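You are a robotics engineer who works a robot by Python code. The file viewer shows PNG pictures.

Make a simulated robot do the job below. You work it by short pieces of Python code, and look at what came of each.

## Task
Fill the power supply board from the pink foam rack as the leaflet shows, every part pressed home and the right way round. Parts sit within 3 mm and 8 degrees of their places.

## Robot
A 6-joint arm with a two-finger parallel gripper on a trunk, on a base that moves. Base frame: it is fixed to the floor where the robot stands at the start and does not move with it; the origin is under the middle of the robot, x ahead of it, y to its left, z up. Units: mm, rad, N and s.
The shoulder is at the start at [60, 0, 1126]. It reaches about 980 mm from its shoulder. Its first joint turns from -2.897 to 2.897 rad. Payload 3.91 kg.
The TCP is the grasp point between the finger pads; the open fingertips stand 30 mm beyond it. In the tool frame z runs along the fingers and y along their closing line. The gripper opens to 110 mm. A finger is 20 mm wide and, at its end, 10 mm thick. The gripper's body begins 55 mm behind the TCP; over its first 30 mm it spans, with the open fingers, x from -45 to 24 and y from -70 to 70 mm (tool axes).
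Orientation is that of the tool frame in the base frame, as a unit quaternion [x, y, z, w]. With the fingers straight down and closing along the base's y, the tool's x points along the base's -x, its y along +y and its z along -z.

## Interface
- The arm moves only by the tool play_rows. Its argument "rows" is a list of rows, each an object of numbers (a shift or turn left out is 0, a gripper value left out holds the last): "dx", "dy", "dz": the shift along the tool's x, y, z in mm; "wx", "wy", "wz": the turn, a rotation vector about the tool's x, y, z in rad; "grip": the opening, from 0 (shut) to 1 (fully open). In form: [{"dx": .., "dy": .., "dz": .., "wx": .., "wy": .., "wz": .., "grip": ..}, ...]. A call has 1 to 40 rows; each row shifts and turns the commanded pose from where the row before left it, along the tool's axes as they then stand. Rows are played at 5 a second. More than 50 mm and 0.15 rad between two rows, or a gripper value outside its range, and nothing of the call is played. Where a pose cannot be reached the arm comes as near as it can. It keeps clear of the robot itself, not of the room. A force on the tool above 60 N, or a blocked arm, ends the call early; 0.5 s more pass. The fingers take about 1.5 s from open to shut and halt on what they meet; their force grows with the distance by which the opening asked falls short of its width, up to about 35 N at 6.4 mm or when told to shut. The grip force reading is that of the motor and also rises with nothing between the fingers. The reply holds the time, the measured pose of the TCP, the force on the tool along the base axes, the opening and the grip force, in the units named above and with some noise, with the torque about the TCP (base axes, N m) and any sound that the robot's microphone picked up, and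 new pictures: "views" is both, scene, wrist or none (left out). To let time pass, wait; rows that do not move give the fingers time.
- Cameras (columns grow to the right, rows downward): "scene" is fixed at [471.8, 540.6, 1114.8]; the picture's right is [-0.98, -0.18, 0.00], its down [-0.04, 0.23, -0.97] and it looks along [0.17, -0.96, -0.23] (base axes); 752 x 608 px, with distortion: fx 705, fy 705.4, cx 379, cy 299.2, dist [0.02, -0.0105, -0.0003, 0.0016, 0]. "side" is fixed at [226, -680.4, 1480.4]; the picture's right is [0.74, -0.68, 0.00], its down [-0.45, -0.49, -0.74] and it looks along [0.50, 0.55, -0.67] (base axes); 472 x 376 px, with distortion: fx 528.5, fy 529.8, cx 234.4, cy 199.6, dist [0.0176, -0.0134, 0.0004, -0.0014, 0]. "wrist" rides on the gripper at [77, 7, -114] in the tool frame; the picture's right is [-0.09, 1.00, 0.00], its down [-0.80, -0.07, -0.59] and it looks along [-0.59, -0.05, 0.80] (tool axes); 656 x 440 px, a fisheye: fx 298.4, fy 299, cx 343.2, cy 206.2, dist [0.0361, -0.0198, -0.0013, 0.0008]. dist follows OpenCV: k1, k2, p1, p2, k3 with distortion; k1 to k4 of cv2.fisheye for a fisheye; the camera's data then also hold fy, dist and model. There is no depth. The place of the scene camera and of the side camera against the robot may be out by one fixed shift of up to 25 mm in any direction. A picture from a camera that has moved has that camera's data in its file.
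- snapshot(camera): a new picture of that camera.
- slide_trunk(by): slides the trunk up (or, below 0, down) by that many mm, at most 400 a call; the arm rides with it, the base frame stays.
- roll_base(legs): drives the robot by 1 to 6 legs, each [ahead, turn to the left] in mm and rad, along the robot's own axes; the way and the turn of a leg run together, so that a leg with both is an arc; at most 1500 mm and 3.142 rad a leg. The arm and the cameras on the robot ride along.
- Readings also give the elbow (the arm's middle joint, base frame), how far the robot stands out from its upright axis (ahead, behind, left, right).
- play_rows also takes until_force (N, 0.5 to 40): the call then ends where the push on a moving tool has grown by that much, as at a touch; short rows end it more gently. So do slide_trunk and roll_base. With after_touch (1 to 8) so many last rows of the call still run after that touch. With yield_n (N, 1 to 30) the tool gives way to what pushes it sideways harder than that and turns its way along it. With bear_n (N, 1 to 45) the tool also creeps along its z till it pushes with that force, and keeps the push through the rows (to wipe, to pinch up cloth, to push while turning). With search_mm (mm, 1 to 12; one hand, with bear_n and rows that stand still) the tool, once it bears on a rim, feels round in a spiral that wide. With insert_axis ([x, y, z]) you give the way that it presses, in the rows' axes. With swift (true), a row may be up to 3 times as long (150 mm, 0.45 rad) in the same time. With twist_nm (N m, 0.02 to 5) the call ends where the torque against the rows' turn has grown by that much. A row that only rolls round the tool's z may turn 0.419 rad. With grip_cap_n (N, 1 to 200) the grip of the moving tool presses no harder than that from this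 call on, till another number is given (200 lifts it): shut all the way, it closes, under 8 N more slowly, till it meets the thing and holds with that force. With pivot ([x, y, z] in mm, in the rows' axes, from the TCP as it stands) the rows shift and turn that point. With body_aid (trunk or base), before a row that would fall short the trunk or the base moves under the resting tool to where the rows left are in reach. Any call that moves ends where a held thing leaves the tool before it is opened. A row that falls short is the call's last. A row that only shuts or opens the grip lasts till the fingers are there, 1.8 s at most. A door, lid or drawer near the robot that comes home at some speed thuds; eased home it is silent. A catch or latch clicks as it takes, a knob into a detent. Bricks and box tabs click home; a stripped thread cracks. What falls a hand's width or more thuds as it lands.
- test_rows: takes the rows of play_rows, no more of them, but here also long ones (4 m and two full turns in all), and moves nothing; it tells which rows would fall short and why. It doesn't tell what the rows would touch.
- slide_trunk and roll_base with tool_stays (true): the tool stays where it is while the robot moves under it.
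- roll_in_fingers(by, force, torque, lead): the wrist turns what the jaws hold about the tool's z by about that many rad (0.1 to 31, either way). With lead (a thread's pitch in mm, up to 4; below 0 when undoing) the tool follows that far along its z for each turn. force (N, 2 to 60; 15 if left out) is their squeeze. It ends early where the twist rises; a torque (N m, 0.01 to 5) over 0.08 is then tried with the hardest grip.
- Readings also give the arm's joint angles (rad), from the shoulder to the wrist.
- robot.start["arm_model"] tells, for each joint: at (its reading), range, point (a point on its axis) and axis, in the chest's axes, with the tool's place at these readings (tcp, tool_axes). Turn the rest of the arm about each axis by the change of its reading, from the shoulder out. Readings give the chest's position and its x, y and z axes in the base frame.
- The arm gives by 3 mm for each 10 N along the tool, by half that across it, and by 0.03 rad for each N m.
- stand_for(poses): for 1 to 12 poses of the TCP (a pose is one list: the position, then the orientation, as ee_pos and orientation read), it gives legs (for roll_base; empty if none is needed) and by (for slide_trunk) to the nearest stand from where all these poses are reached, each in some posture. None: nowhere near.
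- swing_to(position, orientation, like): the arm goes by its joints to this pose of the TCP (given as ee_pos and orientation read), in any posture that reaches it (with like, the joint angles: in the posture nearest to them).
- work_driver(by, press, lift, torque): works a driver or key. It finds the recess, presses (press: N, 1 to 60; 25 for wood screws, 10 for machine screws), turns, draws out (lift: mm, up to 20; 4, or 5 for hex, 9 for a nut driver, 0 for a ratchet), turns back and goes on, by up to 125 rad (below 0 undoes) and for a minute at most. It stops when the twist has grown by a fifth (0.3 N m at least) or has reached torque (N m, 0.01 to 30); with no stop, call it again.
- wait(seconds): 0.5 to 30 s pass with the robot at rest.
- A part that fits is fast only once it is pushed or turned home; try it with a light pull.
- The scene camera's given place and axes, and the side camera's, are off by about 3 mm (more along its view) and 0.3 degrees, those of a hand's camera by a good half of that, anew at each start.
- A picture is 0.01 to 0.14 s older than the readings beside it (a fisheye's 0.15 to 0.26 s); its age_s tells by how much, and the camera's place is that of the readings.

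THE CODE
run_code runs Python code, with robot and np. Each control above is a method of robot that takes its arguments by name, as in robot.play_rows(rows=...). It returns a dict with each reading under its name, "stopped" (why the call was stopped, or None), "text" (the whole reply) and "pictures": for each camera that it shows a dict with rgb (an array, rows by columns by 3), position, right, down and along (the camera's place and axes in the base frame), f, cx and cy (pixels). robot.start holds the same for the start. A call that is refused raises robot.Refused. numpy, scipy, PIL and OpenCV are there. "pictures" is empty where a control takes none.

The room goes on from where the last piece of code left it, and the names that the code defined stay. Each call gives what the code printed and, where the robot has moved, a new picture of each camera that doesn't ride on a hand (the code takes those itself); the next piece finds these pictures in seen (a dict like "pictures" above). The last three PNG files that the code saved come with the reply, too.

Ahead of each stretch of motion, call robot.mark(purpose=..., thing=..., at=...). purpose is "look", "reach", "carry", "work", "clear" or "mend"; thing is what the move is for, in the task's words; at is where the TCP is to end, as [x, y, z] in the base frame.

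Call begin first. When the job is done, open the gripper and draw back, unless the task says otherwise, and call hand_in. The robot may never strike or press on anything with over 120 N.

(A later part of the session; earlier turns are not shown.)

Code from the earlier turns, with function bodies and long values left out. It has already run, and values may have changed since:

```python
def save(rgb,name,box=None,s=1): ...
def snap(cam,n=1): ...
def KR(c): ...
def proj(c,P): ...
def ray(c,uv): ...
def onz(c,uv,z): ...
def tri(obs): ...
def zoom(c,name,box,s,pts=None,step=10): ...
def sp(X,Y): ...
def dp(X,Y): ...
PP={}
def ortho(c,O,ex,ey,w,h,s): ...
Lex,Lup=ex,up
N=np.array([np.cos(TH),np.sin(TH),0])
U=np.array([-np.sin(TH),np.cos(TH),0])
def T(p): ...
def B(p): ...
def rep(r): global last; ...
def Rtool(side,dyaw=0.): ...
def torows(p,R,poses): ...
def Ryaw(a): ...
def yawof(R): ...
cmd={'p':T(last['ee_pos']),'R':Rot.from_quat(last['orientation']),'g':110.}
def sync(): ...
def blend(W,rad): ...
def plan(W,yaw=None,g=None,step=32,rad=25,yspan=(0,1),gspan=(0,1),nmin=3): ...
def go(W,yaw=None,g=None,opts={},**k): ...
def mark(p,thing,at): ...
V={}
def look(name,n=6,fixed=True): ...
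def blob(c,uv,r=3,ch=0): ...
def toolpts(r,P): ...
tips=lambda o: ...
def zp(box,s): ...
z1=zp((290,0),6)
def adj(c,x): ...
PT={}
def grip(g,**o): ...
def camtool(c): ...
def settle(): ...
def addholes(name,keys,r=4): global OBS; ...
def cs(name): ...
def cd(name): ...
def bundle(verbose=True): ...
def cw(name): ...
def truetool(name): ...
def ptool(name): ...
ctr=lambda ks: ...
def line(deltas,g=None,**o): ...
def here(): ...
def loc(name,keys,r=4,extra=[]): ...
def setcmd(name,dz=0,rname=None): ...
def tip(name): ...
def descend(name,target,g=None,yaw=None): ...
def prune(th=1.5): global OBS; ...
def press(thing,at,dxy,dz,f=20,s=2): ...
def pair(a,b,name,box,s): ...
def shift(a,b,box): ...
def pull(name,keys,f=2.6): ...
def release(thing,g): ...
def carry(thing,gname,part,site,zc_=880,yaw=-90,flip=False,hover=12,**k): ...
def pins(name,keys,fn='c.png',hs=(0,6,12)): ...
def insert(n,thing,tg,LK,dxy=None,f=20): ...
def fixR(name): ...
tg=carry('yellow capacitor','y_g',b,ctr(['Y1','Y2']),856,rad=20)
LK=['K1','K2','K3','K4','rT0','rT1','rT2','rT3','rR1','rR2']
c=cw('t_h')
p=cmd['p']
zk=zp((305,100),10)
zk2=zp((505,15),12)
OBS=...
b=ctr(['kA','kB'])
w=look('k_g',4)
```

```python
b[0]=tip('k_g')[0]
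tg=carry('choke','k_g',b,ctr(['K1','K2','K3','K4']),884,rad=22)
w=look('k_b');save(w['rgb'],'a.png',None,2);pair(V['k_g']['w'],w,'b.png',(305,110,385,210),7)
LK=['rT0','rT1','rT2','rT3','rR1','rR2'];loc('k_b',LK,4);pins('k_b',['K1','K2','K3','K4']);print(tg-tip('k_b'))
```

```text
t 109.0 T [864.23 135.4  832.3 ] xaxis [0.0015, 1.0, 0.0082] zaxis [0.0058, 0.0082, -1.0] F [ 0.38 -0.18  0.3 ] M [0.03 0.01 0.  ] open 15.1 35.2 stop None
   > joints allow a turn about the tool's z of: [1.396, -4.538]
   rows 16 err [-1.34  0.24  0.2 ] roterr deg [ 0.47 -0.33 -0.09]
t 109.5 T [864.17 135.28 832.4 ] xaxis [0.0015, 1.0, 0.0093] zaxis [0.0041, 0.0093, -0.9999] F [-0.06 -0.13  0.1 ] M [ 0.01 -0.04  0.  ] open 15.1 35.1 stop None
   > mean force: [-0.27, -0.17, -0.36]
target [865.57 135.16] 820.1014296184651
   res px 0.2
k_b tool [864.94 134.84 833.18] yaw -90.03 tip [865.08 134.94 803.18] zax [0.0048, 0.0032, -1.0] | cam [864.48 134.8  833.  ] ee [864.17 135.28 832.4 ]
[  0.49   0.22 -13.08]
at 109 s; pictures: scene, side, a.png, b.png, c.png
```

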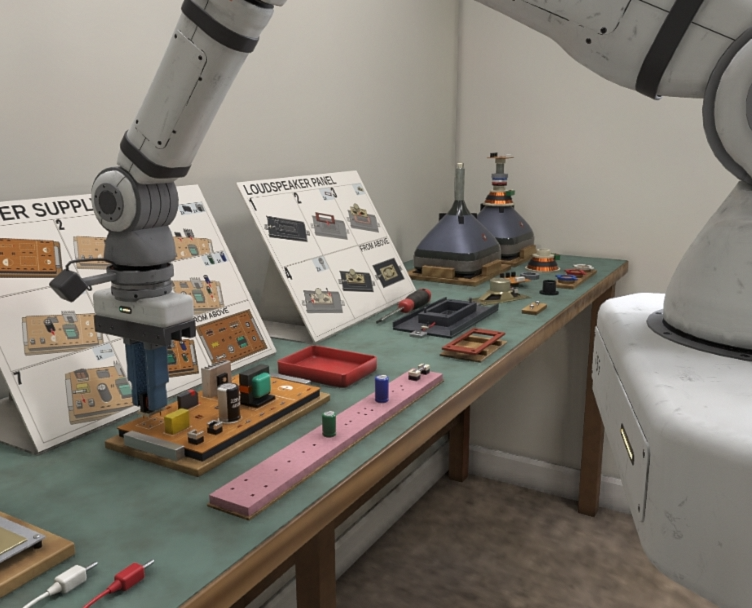

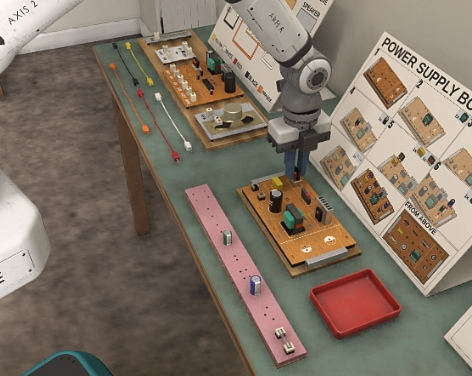

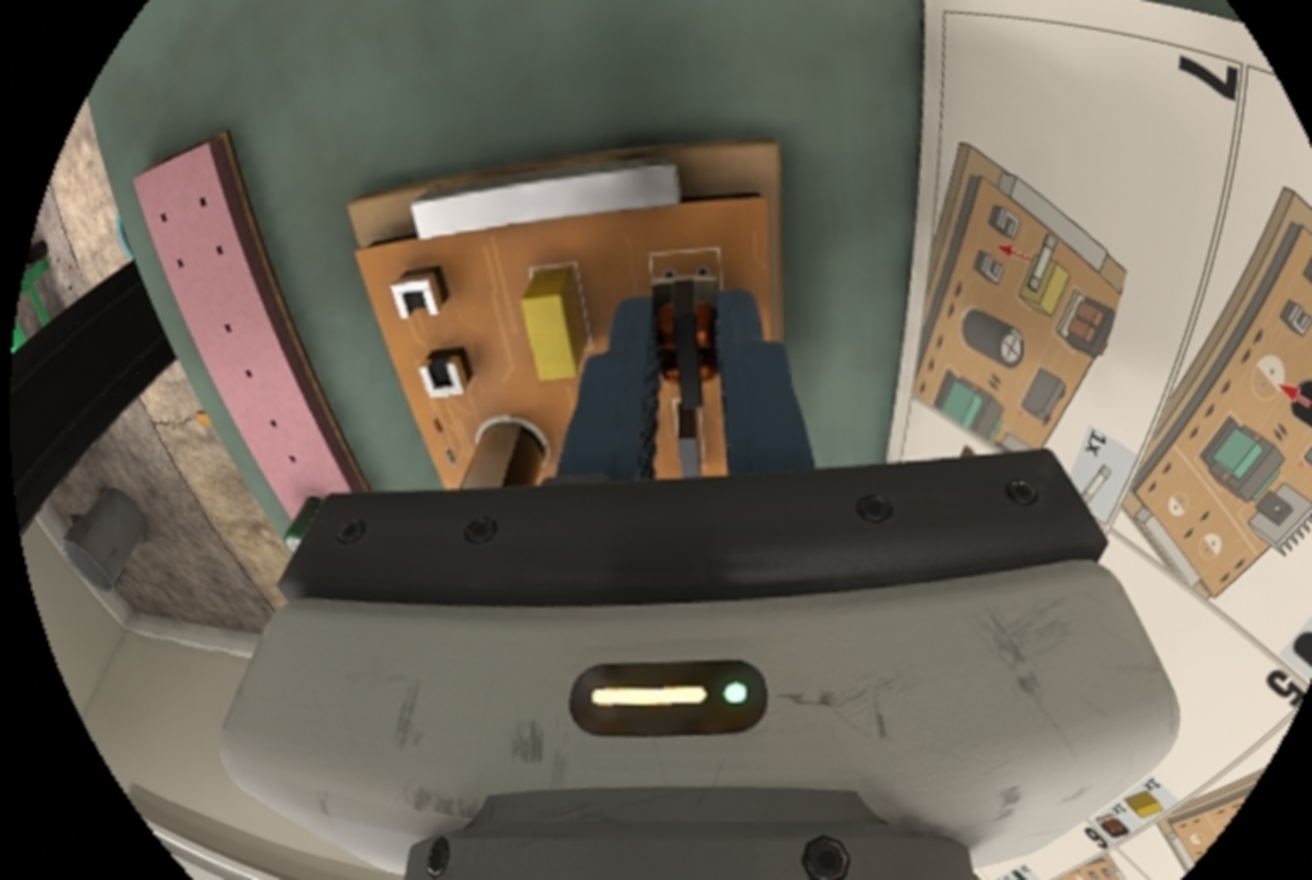

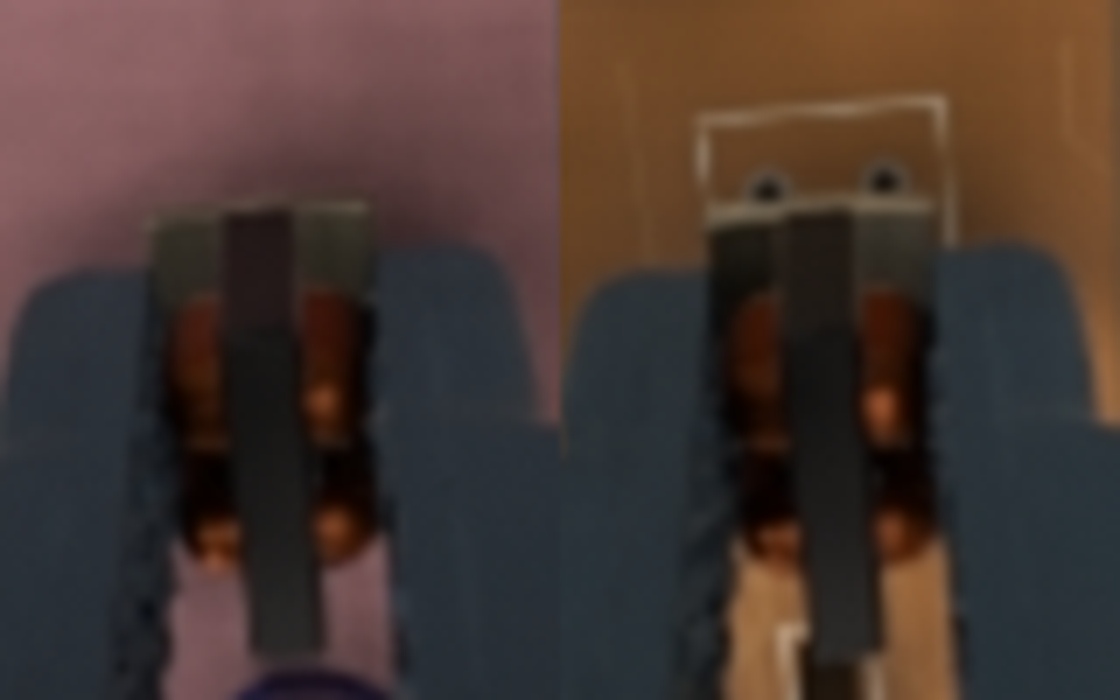

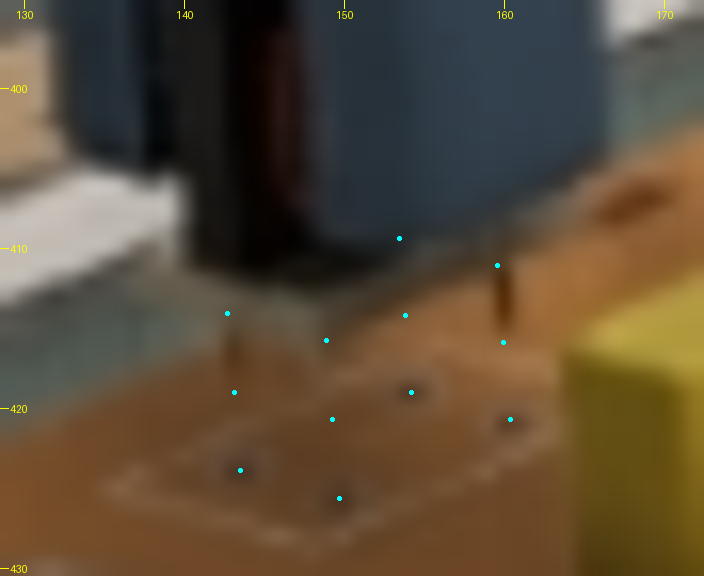

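```python
insert('k','choke',tg,LK,(.5,0),f=22)
pair(V['k_g']['w'],V['k_q']['w'],'b.png',(305,110,385,210),6);zoom(snap('scene',4),'c.png',(115,365,225,460),8)
# the leaflet's last pictures, for the small capacitors' stripes
O=PP['Lbl']+B([-4,-2,-5])
a=ortho(cw('t_h'),O+Lup*90+Lex*215,Lex,-Lup,60,70,9);b2=ortho(cw('h_h'),O+Lup*85+Lex*350,Lex,-Lup,60,70,9);b3=ortho(cw('k_h'),O+Lup*85+Lex*350,Lex,-Lup,60,70,9)
save(np.hstack([a,b2,b3]),'a.png')
```

```text
t 110.8 T [864.5  134.33 827.3 ] xaxis [-0.0013, 0.9999, 0.0126] zaxis [0.0064, 0.0126, -0.9999] F [0.56 2.32 0.7 ] M [0.12 0.01 0.01] open 15.1 35.0 stop stopped in row 3: the force on the tool changed by as much as was asked; the commanded pose now lies on the row's line, as far along as the tool got
   > joints allow a turn about the tool's z of: [1.396, -4.538]
   > stopped in row 3: the force on the tool changed by as much as was asked; the commanded pose now lies on the row's line, as far along as the tool got
t 114.1 T [865.61 136.31 819.7 ] xaxis [0.0015, 1.0, 0.0072] zaxis [0.0002, 0.0072, -1.0] F [-2.46 -0.55  3.1 ] M [-0.01  0.04  0.01] open 15.1 35.0 stop stopped in row 3: it sank and bears again, or is held from two sides; the commanded pose is now the measured one
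   > mean force: [-0.26, 1.24, 8.66]
   > joints allow a turn about the tool's z of: [1.396, -4.538]
   > the tool went since the first touch: [0.2, 0.1, -5.2]
   > heard: snap
   > stopped in row 3: it sank and bears again, or is held from two sides; the commanded pose is now the measured one
   res px 0.11
k_p tool [865.69 134.77 820.39] yaw -90.03 tip [865.75 134.86 790.39] zax [0.002, 0.0031, -1.0] | cam [865.25 135.2  820.91] ee [865.61 136.31 819.7 ]
from home [ 0.18 -0.3   0.29]
t 115.0 T [865.7  136.35 819.7 ] xaxis [0.0015, 1.0, 0.0051] zaxis [-0.0037, 0.0051, -1.0] F [-2.67 -1.15 -3.8 ] M [-0.06  0.1   0.03] open 15.1 35.1 stop None
   > mean force: [-2.08, -0.63, -3.51]
   > joints allow a turn about the tool's z of: [1.222, -4.538]
   res px 0.16
k_q tool [865.74 134.96 820.07] yaw -90.0 tip [865.7  134.97 790.07] zax [-0.0015, 0.0003, -1.0] | cam [865.49 135.29 820.62] ee [865.7  136.35 819.7 ]
rise -0.32
at 115 s; pictures: scene, side, b.png, c.png, a.png
```

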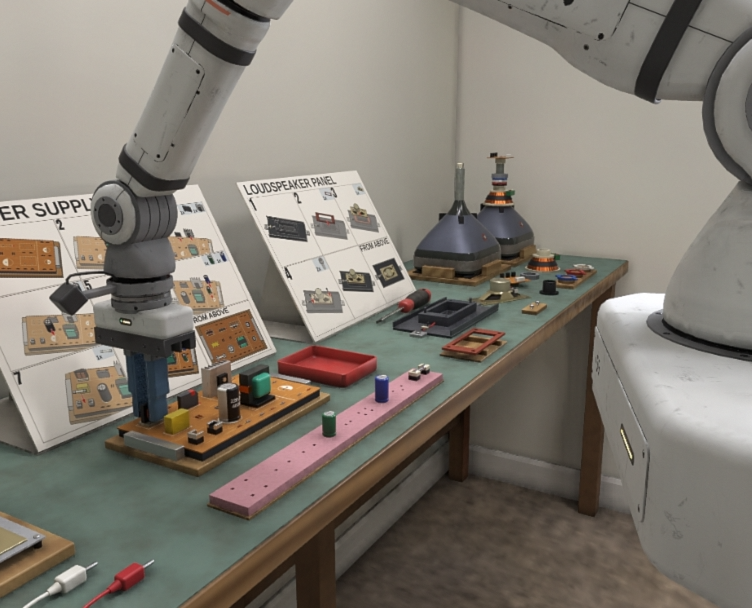

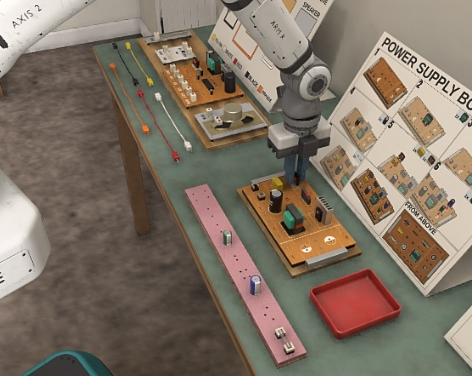

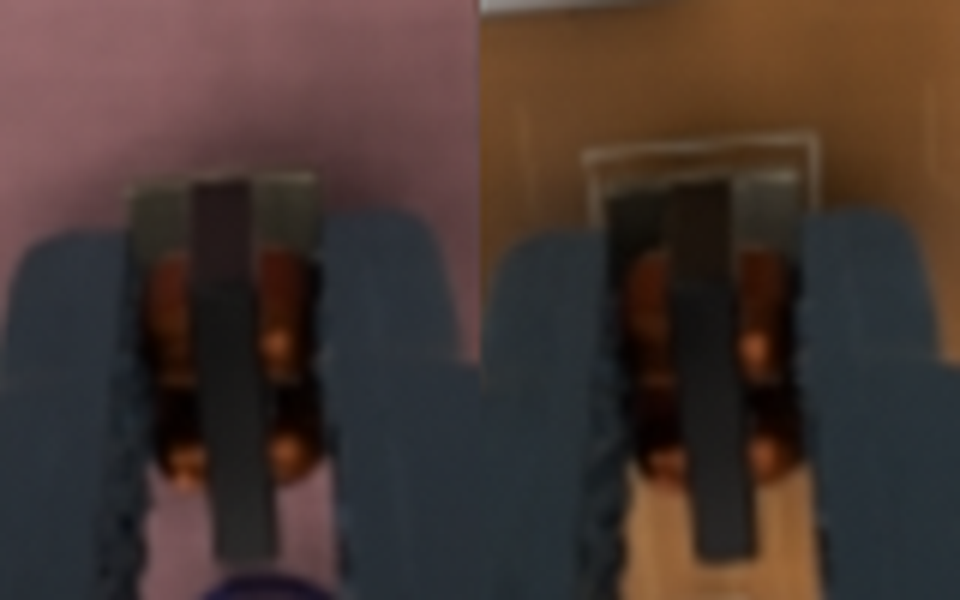

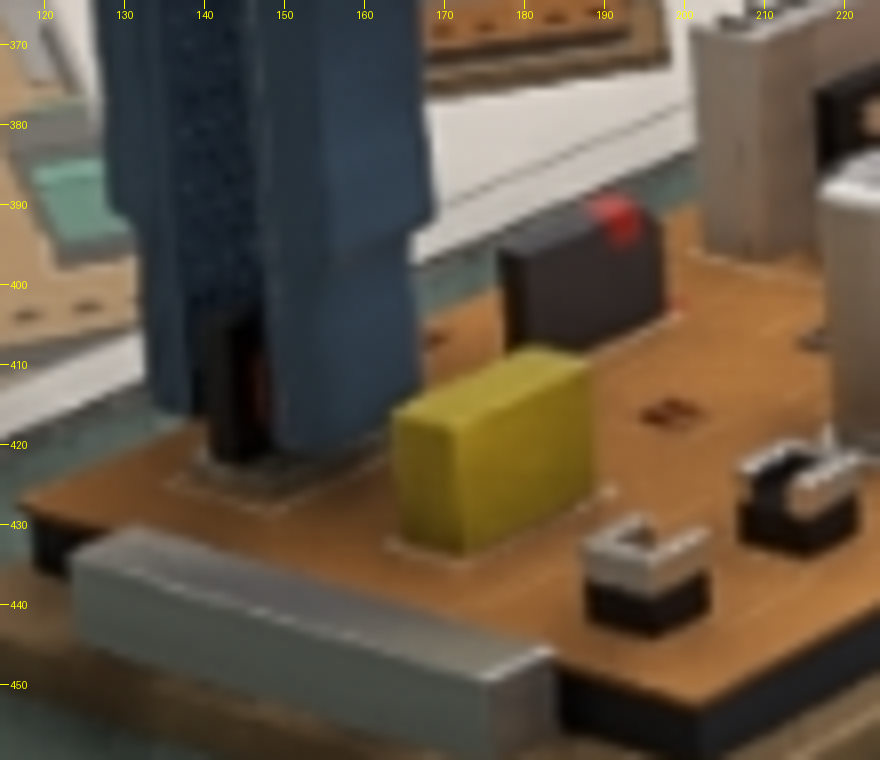

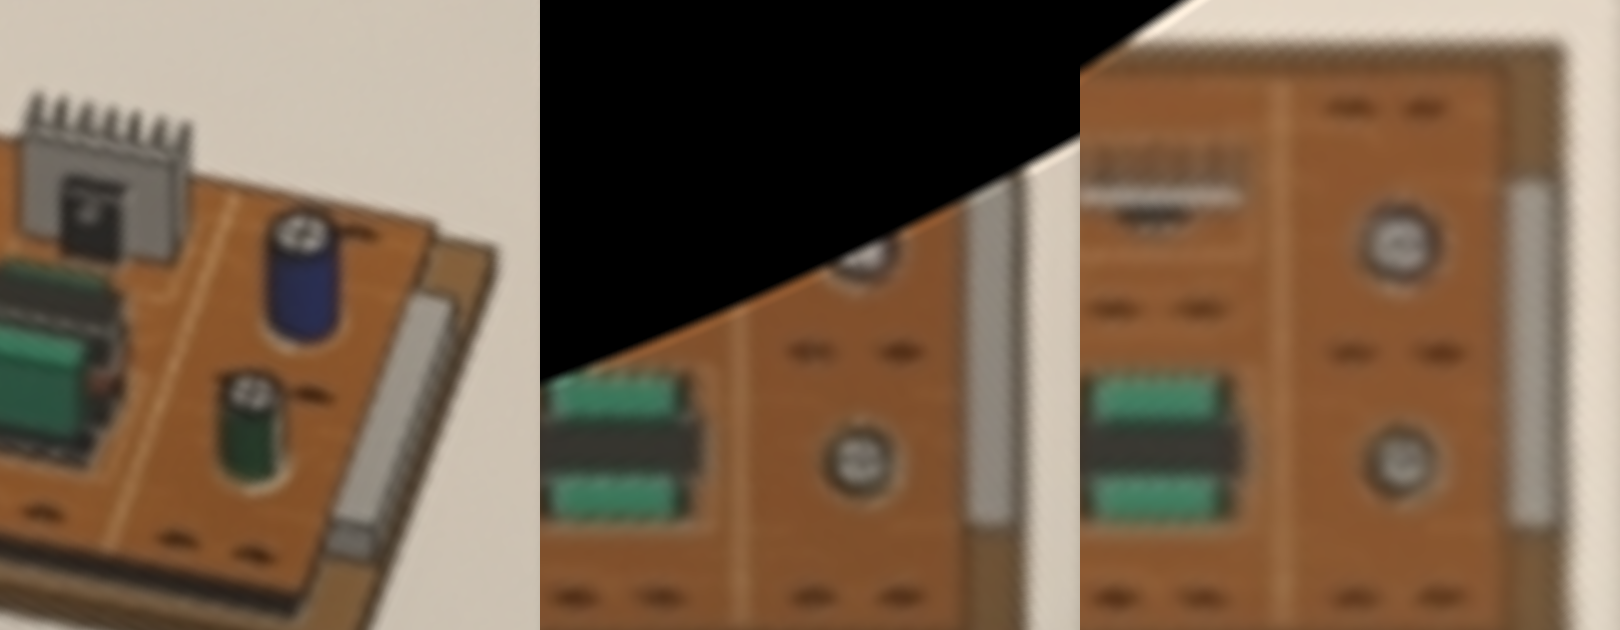

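```python
release('choke',25)
b=PT['gtop']
mark('reach','green capacitor',[b[0],b[1],811])
p=cmd['p']
go([[p[0],p[1],886],[b[0]-1,b[1],880],[b[0]-1,b[1],841]],yaw=-90,g=30,gspan=(.35,.85),rad=20)
settle()
w=look('g_h');save(w['rgb'],'a.png',None,2);zoom(w,'b.png',(305,110,385,190),10);loc('g_h',['rR1','rR2','rC1','rC2','G1','G2'],4)
```

```text
t 116.2 T [865.99 136.45 819.5 ] xaxis [0.0015, 1.0, 0.0051] zaxis [-0.0037, 0.0051, -1.0] F [ 0.22  0.29 -0.2 ] M [0.01 0.03 0.02] open 25.2 0.0 stop None
   > mean force: [-0.1, -0.11, -0.01]
   > joints allow a turn about the tool's z of: [1.396, -4.538]
t 119.2 T [679.85  45.79 838.9 ] xaxis [-0.0013, 1.0, -0.0072] zaxis [-0.0002, -0.0072, -1.0] F [-0.21  1.2   0.2 ] M [-0.03  0.01  0.03] open 31.3 0.1 stop None
   > joints allow a turn about the tool's z of: [1.571, -4.363]
   rows 13 err [ 0.23  1.23 -2.1 ] roterr deg [-0.41  0.01  0.07]
t 119.7 T [679.78  45.98 838.7 ] xaxis [-0.0013, 1.0, -0.0072] zaxis [-0.0002, -0.0072, -1.0] F [ 0.81  0.71 -0.4 ] M [-0.02  0.   -0.03] open 31.3 0.0 stop None
   > mean force: [0.2, -0.08, -0.49]
   res px 2.88
g_h tool [679.99  45.64 839.51] yaw -89.93 tip [679.93  45.42 809.51] zax [-0.002, -0.0076, -1.0] | cam [678.43  45.72 839.53] ee [679.78  45.98 838.7 ]
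at 120 s; pictures: scene, side, a.png, b.png
```

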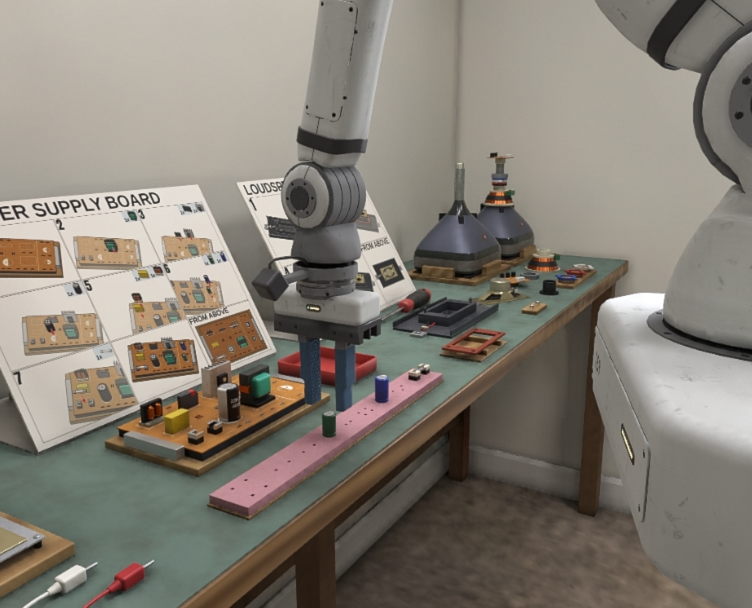

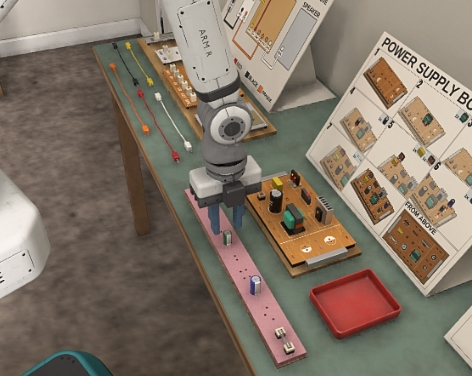

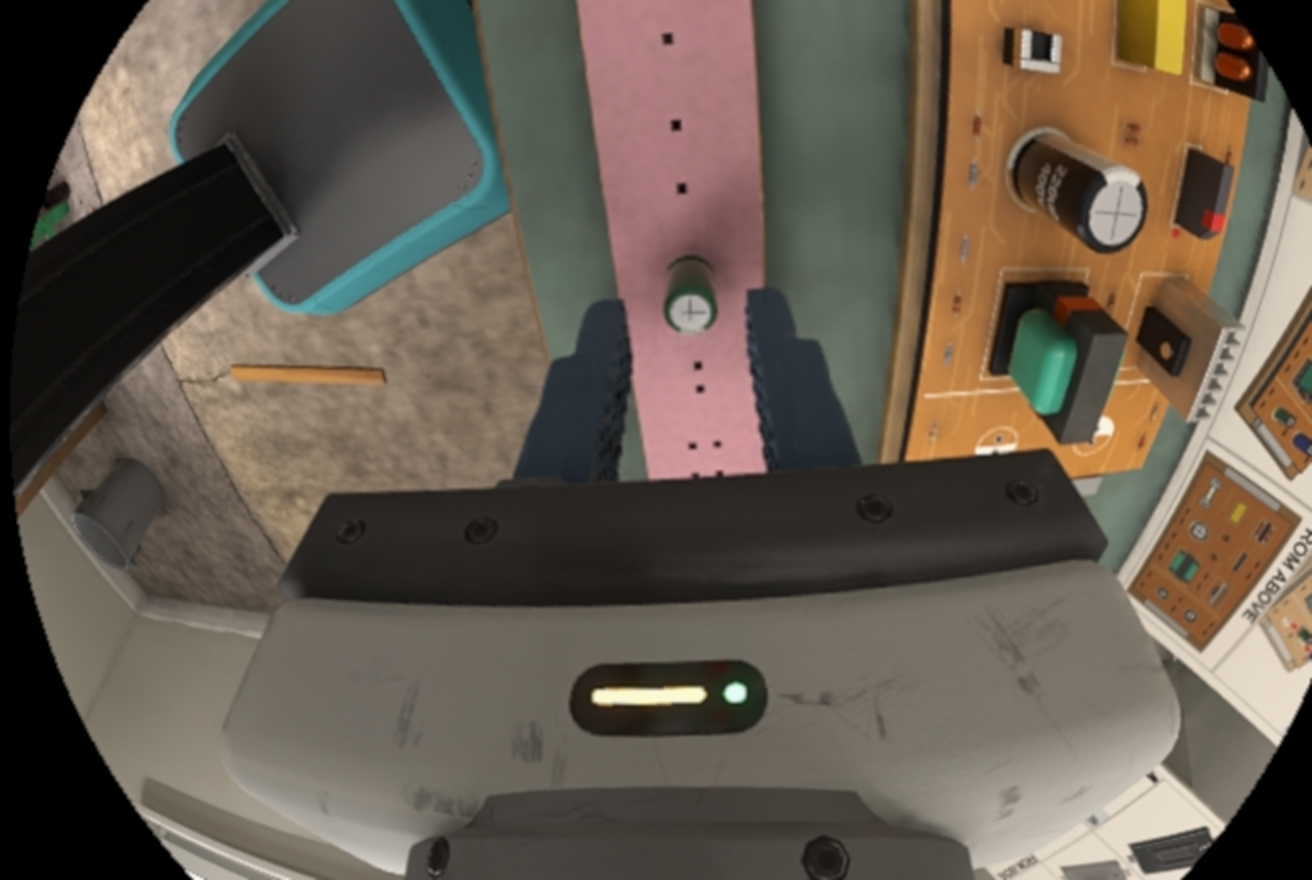

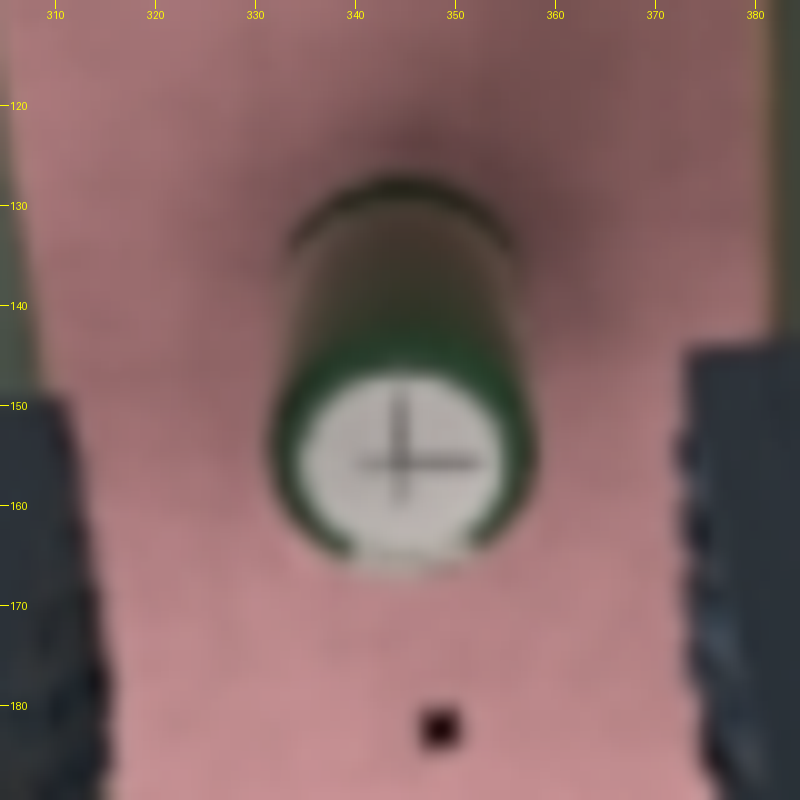

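```python
zg=zp((305,110),10)
loc('g_h',['rR1','rR2','rC1','rC2'],4,extra=[('gtop',zg(402,463))]);print(T(onz(cw('g_h'),zg(402,463),b[2])))
fixR('g_h');cmd['p']=T(truetool('g_h')[0])
go([[b[0],b[1],825],[b[0],b[1],811]],g=26,yaw=-90,nmin=5,rad=8)
grip(0)
w=look('g_g',6,False);zoom(w,'b.png',(305,120,385,215),8);loc('g_g',['rR1','rR2','rC1','rC2'],4)
def captop(name,P,fn,r=11):
    im=ortho(cw(name),B(np.array(P)+[r,r,0]),-U,-N,2*r,2*r,30).copy();h=im.shape[0]//2
    im[h,::6]=[255,255,0];im[::6,h]=[255,255,0];save(im,fn)
captop('g_g',b,'a.png')
```

```text
res px 0.29
g_h tool [679.8   45.67 839.75] yaw -90.07 tip [679.83  45.44 809.75] zax [0.0008, -0.0077, -1.0] | cam [678.43  45.72 839.53] ee [679.78  45.98 838.7 ]
[680.46  44.69 799.37]
t 121.3 T [681.66  43.36 810.1 ] xaxis [0.0015, 1.0, 0.0072] zaxis [0.0002, 0.0072, -1.0] F [-0.42  0.28 -0.2 ] M [-0.01 -0.01  0.03] open 25.1 0.1 stop None
   > joints allow a turn about the tool's z of: [1.571, -4.363]
   rows 5 err [ 1.05 -1.2  -0.9 ] roterr deg [ 0.41 -0.01 -0.09]
t 122.1 T [680.59  45.2  809.2 ] xaxis [-0.0013, 1.0, 0.0072] zaxis [0.0002, 0.0072, -1.0] F [-1.96 -0.16 -0.9 ] M [ 0.    0.09 -0.02] open 14.6 35.1 stop None
   > mean force: [-1.06, 0.4, 0.35]
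   > joints allow a turn about the tool's z of: [1.571, -4.363]
   res px 0.21
g_g tool [681.56  44.23 810.33] yaw -90.06 tip [681.56  44.27 780.33] zax [-0.0002, 0.0014, -1.0] | cam [681.39  44.98 810.04] ee [680.59  45.2  809.2 ]
at 122 s; pictures: scene, side, b.png, a.png
```

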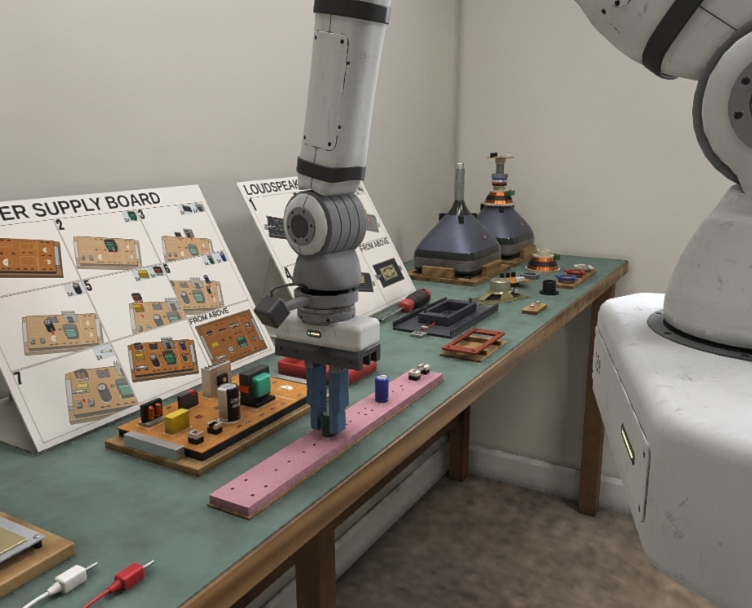

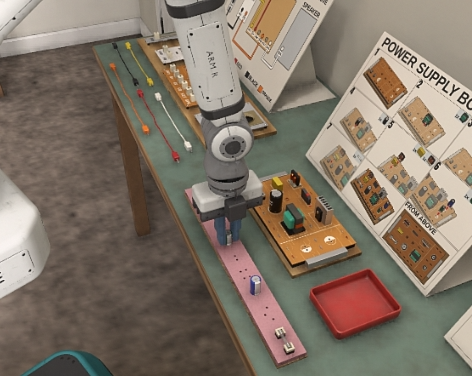

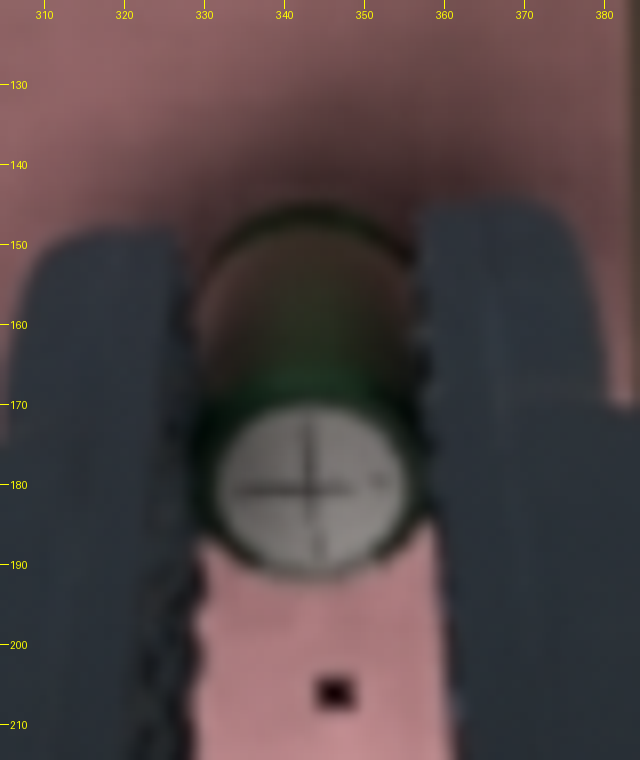

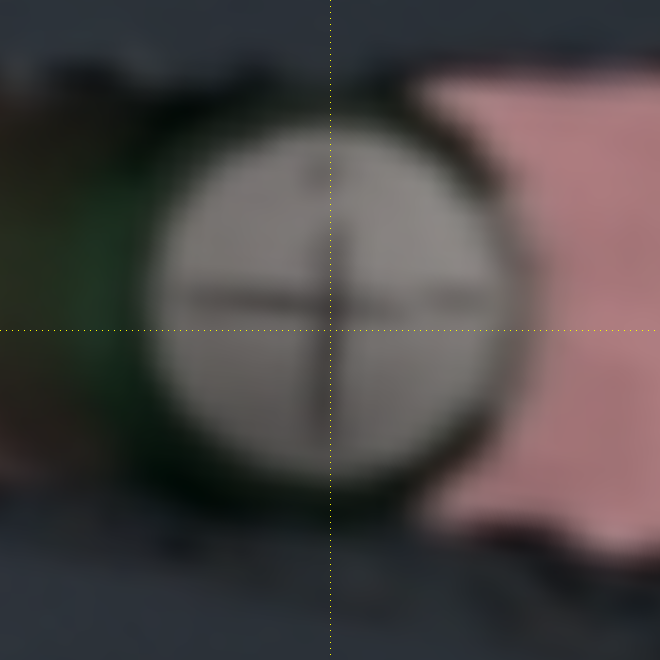

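```python
tg=carry('green capacitor','g_g',[681.5,44.6,0],ctr(['G1','G2']),874,rad=22)
w=look('g_b');save(w['rgb'],'a.png',None,2);pair(V['g_g']['w'],w,'b.png',(305,110,385,210),7)
LK=['rC1','rC2','B1','B2'];loc('g_b',LK,4);pins('g_b',['G1','G2']);print(tg-tip('g_b'))
```

```text
t 124.7 T [799.21 -30.62 831.4 ] xaxis [-0.0013, 1.0, 0.0072] zaxis [0.0002, 0.0072, -1.0] F [-0.99 -1.09 -0.1 ] M [-0.   -0.02  0.  ] open 14.6 35.1 stop None
   > joints allow a turn about the tool's z of: [1.571, -4.363]
   rows 10 err [-1.21  0.84 -0.6 ] roterr deg [ 0.41 -0.01  0.07]
t 125.2 T [799.27 -30.5  831.5 ] xaxis [0.0015, 1.0, 0.0072] zaxis [0.0002, 0.0072, -1.0] F [-0.44  0.06 -0.1 ] M [-0.02 -0.01 -0.01] open 14.6 34.6 stop None
   > mean force: [0.19, 0.36, -0.15]
target [800.42 -31.46] 819.996123901831
   res px 0.21
g_b tool [799.18 -30.98 831.83] yaw -89.86 tip [799.28 -30.95 801.83] zax [0.0031, 0.001, -1.0] | cam [798.13 -30.69 831.53] ee [799.27 -30.5  831.5 ]
[  1.14  -0.51 -11.83]
at 125 s; pictures: scene, side, a.png, b.png, c.png
```

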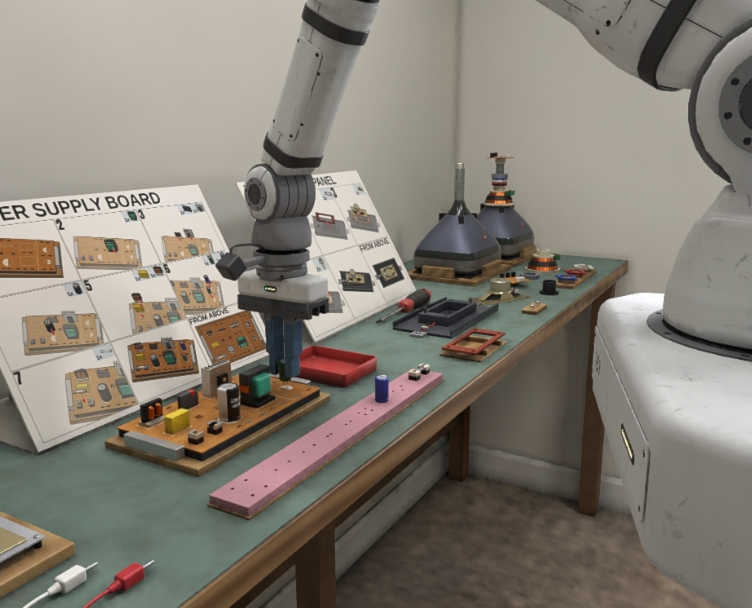

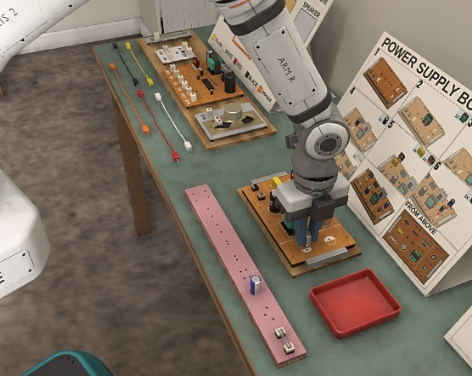

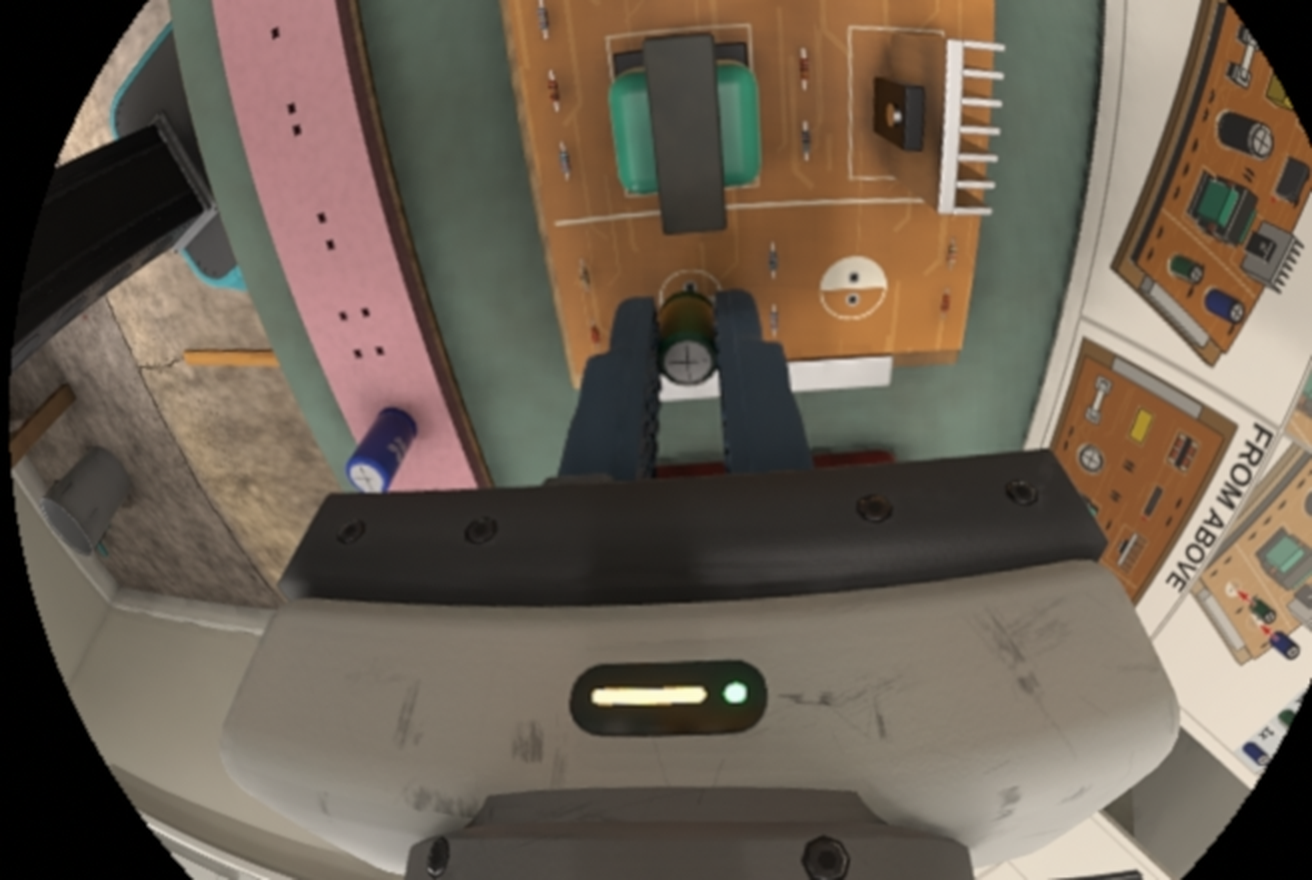

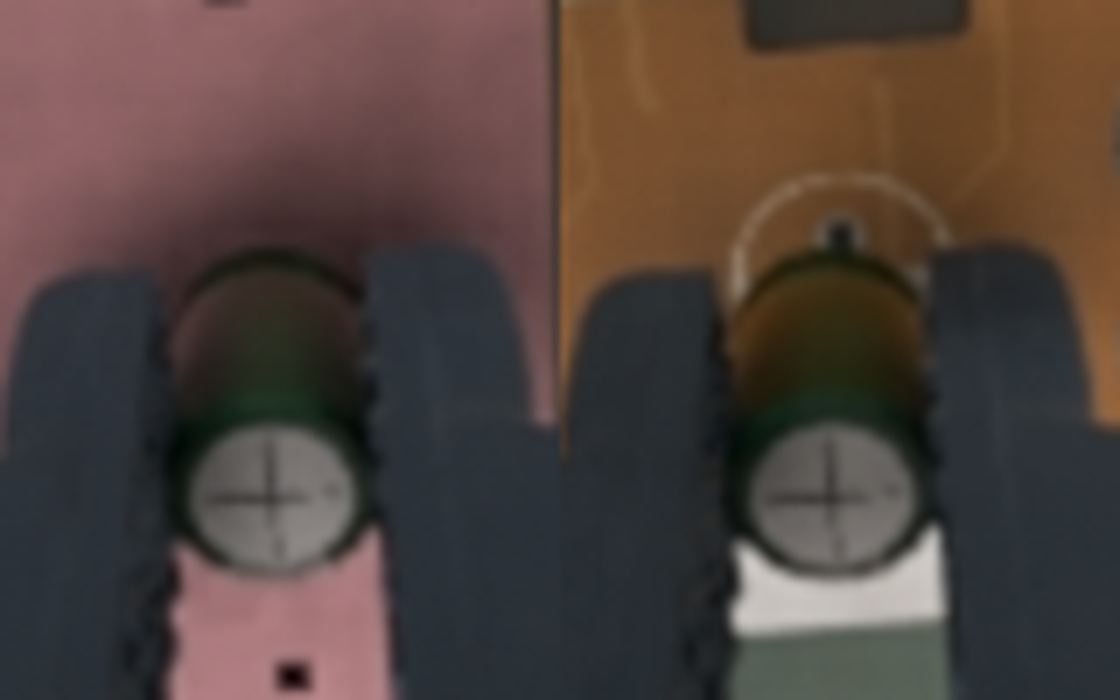

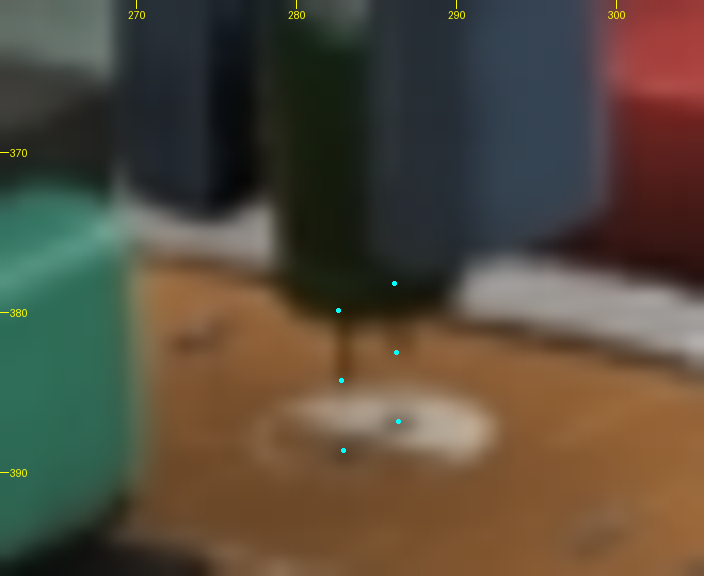

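```python
insert('g','green capacitor',tg,LK,(1.0,-.5),f=20)
pair(V['g_g']['w'],V['g_q']['w'],'b.png',(305,110,385,210),6);zoom(snap('scene',4),'c.png',(230,330,330,415),8)
save(ortho(cw('g_b'),O+Lup*90+Lex*190,Lex,-Lup,85,70,11),'a.png')
```

```text
t 126.3 T [801.13 -31.86 828.3 ] xaxis [0.0015, 1.0, 0.0072] zaxis [0.0002, 0.0072, -1.0] F [ 0.07 -0.5  -0.4 ] M [0.02 0.02 0.01] open 14.6 34.6 stop None
   > joints allow a turn about the tool's z of: [1.571, -4.363]
t 129.4 T [801.34 -31.57 818.3 ] xaxis [0.0032, 1.0, 0.009] zaxis [-0.0058, 0.0091, -0.9999] F [-4.36  1.54  4.5 ] M [0.04 0.13 0.01] open 14.6 34.7 stop stopped in row 3: it sank and bears again, or is held from two sides; the commanded pose is now the measured one
   > mean force: [-2.04, 0.57, 8.39]
   > joints allow a turn about the tool's z of: [1.571, -4.363]
   > the tool went since the first touch: [0.1, -0.3, -5.0]
   > heard: snap
   > stopped in row 3: it sank and bears again, or is held from two sides; the commanded pose is now the measured one
   res px 0.16
g_p tool [800.74 -32.43 819.19] yaw -89.94 tip [800.57 -32.23 789.19] zax [-0.0059, 0.0065, -1.0] | cam [800.44 -33.79 819.37] ee [801.34 -31.57 818.3 ]
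from home [ 0.15 -0.77 -0.81]
t 130.3 T [801.31 -31.47 818.3 ] xaxis [0.0015, 1.0, 0.0062] zaxis [-0.0054, 0.0063, -1.0] F [-2.72 -1.91 -3.5 ] M [-0.07  0.1  -0.01] open 14.6 35.2 stop None
   > mean force: [-2.78, -0.66, -3.62]
   > joints allow a turn about the tool's z of: [1.571, -4.363]
   res px 0.16
g_q tool [800.48 -32.   819.67] yaw -89.82 tip [800.39 -31.96 789.67] zax [-0.0032, 0.0014, -1.0] | cam [799.69 -31.86 820.13] ee [801.31 -31.47 818.3 ]
rise 0.48
at 130 s; pictures: scene, side, b.png, c.png, a.png
```

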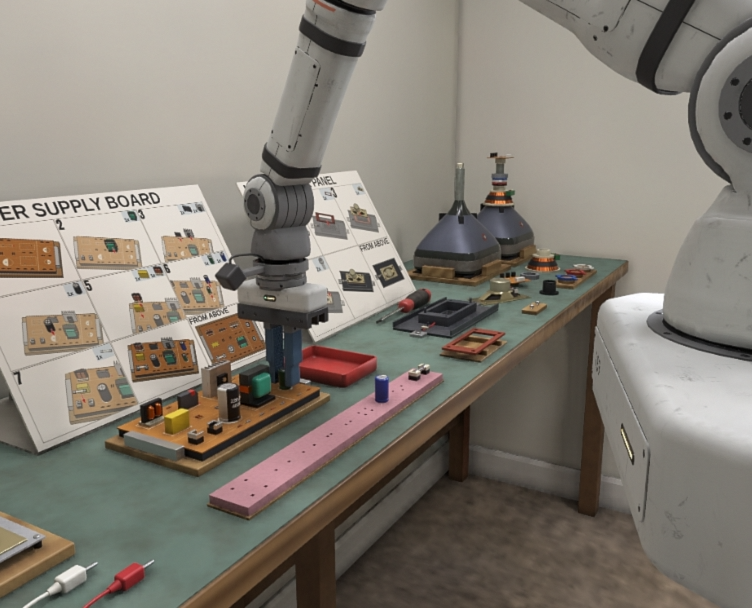

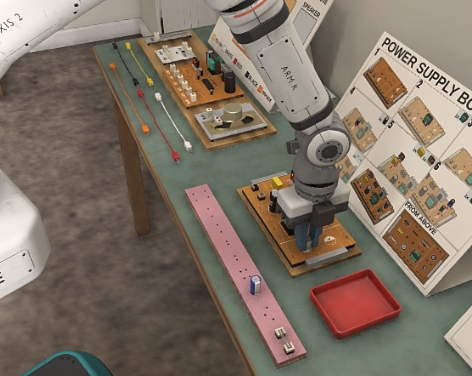

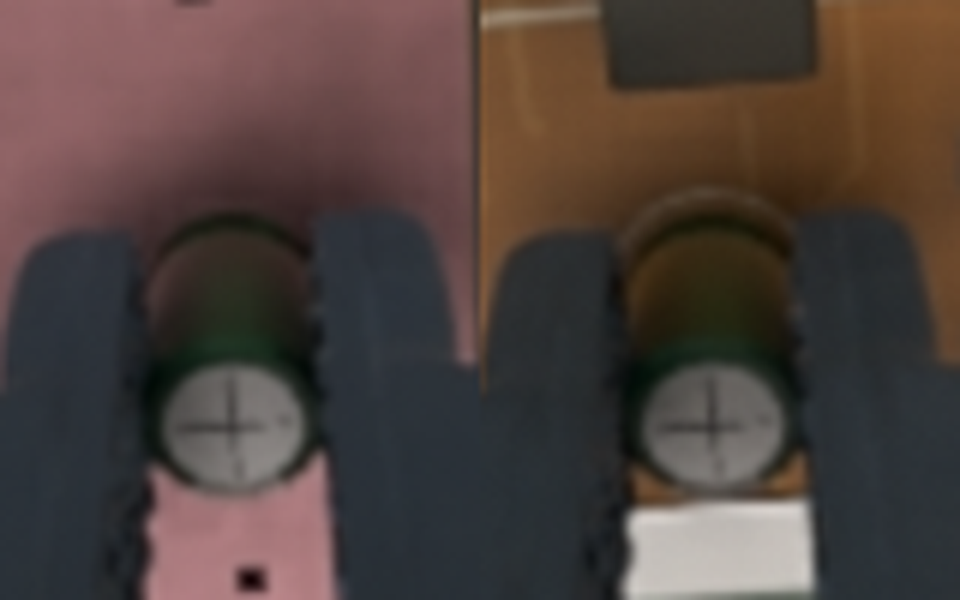

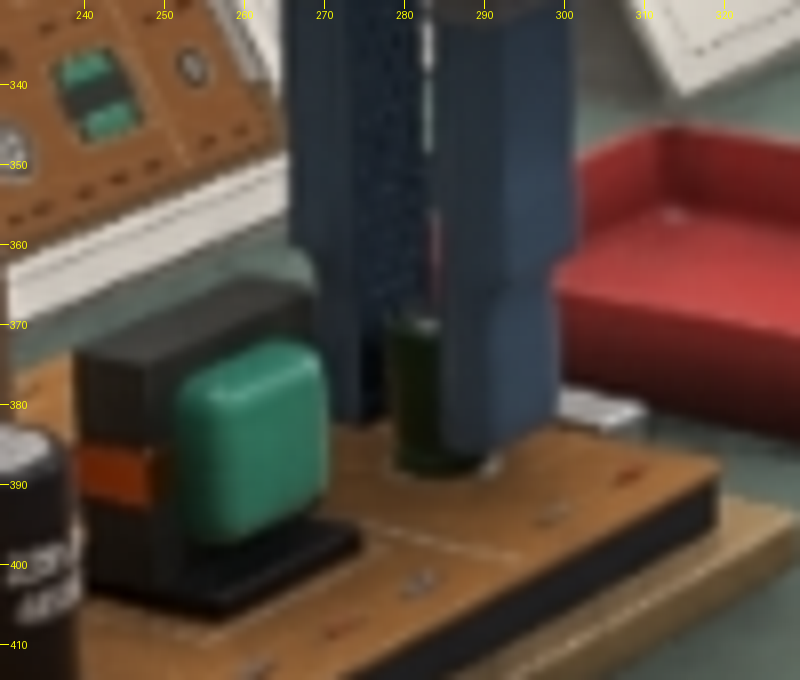

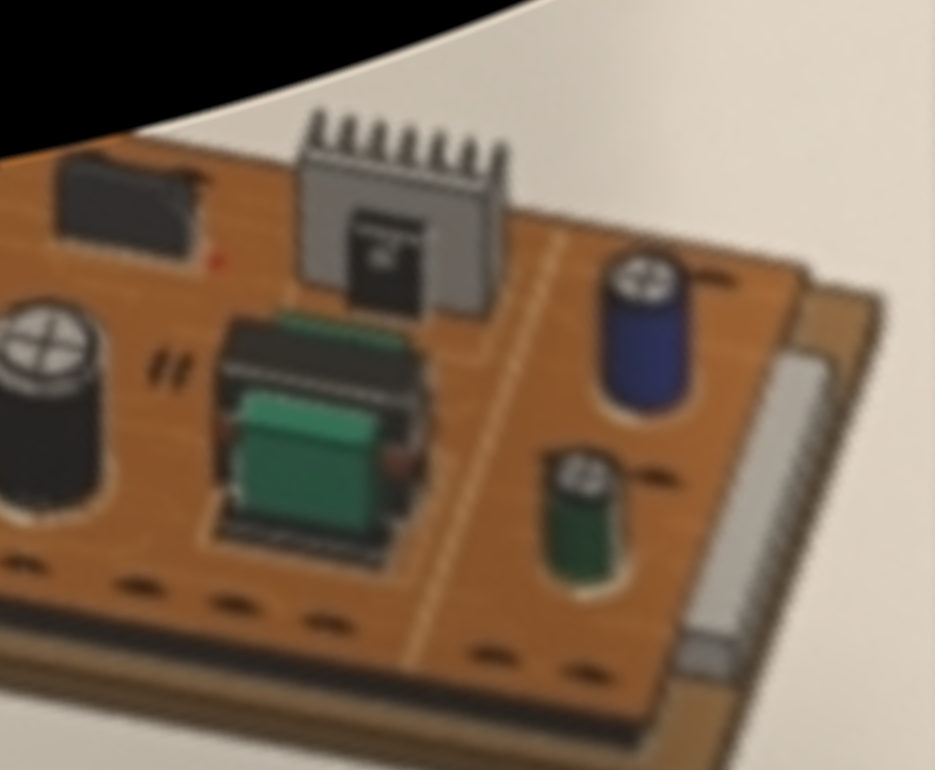

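```python
s=shift(V['g_p']['s'],snap('scene',5),(276,366,298,391));print(s,shift(V['g_p']['w'],V['g_q']['w'],(405,128,450,170)))
assert abs(s[0][1])<.12
release('green capacitor',25)
b=PT['btop']
mark('reach','blue capacitor',[b[0],b[1],813])
p=cmd['p']
go([[p[0],p[1],868],[b[0]-1,b[1],870],[b[0]-1,b[1],847]],yaw=-90,g=32,gspan=(.35,.85),rad=18)
settle()
w=look('b_h');save(w['rgb'],'a.png',None,2);zoom(w,'b.png',(305,110,385,190),10);loc('b_h',['rC1','rC2','B1','B2'],4)
```

```text
(array([ 0.  , -0.05]), 0.996) (array([0.02, 0.08]), 1.0)
t 131.5 T [801.5  -31.41 818.1 ] xaxis [-0.0012, 1.0, 0.0058] zaxis [-0.0082, 0.0058, -0.9999] F [-0.4  -0.36 -0.2 ] M [-0.01 -0.    0.02] open 24.5 0.1 stop None
   > mean force: [-0.4, 0.25, 0.08]
   > joints allow a turn about the tool's z of: [1.571, -4.363]
t 133.7 T [680.23 -77.2  844.2 ] xaxis [0.0015, 1.0, 0.0037] zaxis [0.0051, 0.0037, -1.0] F [ 0.19 -0.25  0.9 ] M [0.01 0.   0.02] open 31.3 0.0 stop None
   > joints allow a turn about the tool's z of: [1.745, -4.189]
   rows 9 err [ 0.79 -1.05 -2.8 ] roterr deg [ 0.21 -0.29 -0.09]
t 134.2 T [680.1  -77.14 844.5 ] xaxis [0.0015, 1.0, 0.0037] zaxis [0.0051, 0.0037, -1.0] F [-0.6   0.21 -0.3 ] M [ 0.02 -0.02  0.04] open 31.3 0.0 stop None
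   > mean force: [0.34, -0.13, -0.02]
Traceback (most recent call last):
  File "code54", line 10, in <module>
    w=look('b_h');save(w['rgb'],'a.png',None,2);zoom(w,'b.png',(305,110,385,190),10);loc('b_h',['rC1','rC2','B1','B2'],4)
                                                                                     ~~~^^^^^^^^^^^^^^^^^^^^^^^^^^^^^^^^^
  File "code17", line 3, in loc
    DV.pop(name,None);c=cw(name);uv=np.array([blob(c,proj(c,B(PT[k])),r) for k in keys]+[e[1] for e in extra]);P=B(np.array([PT[k] for k in keys]+[PT[e[0]] for e in extra]))
                                              ~~~~^^^^^^^^^^^^^^^^^^^^^^
  File "code7", line 5, in blob
    sub=cv2.GaussianBlur(im,(0,0),.7)[y0-r:y0+r+1,x0-r:x0+r+1];j,i=np.unravel_index(sub.argmin(),sub.shape);x0+=i-r;y0+=j-r
                                                                                    ~~~~~~~~~~^^
ValueError: attempt to get argmin of an empty sequence
at 134 s; pictures: scene, side, a.png, b.png
```

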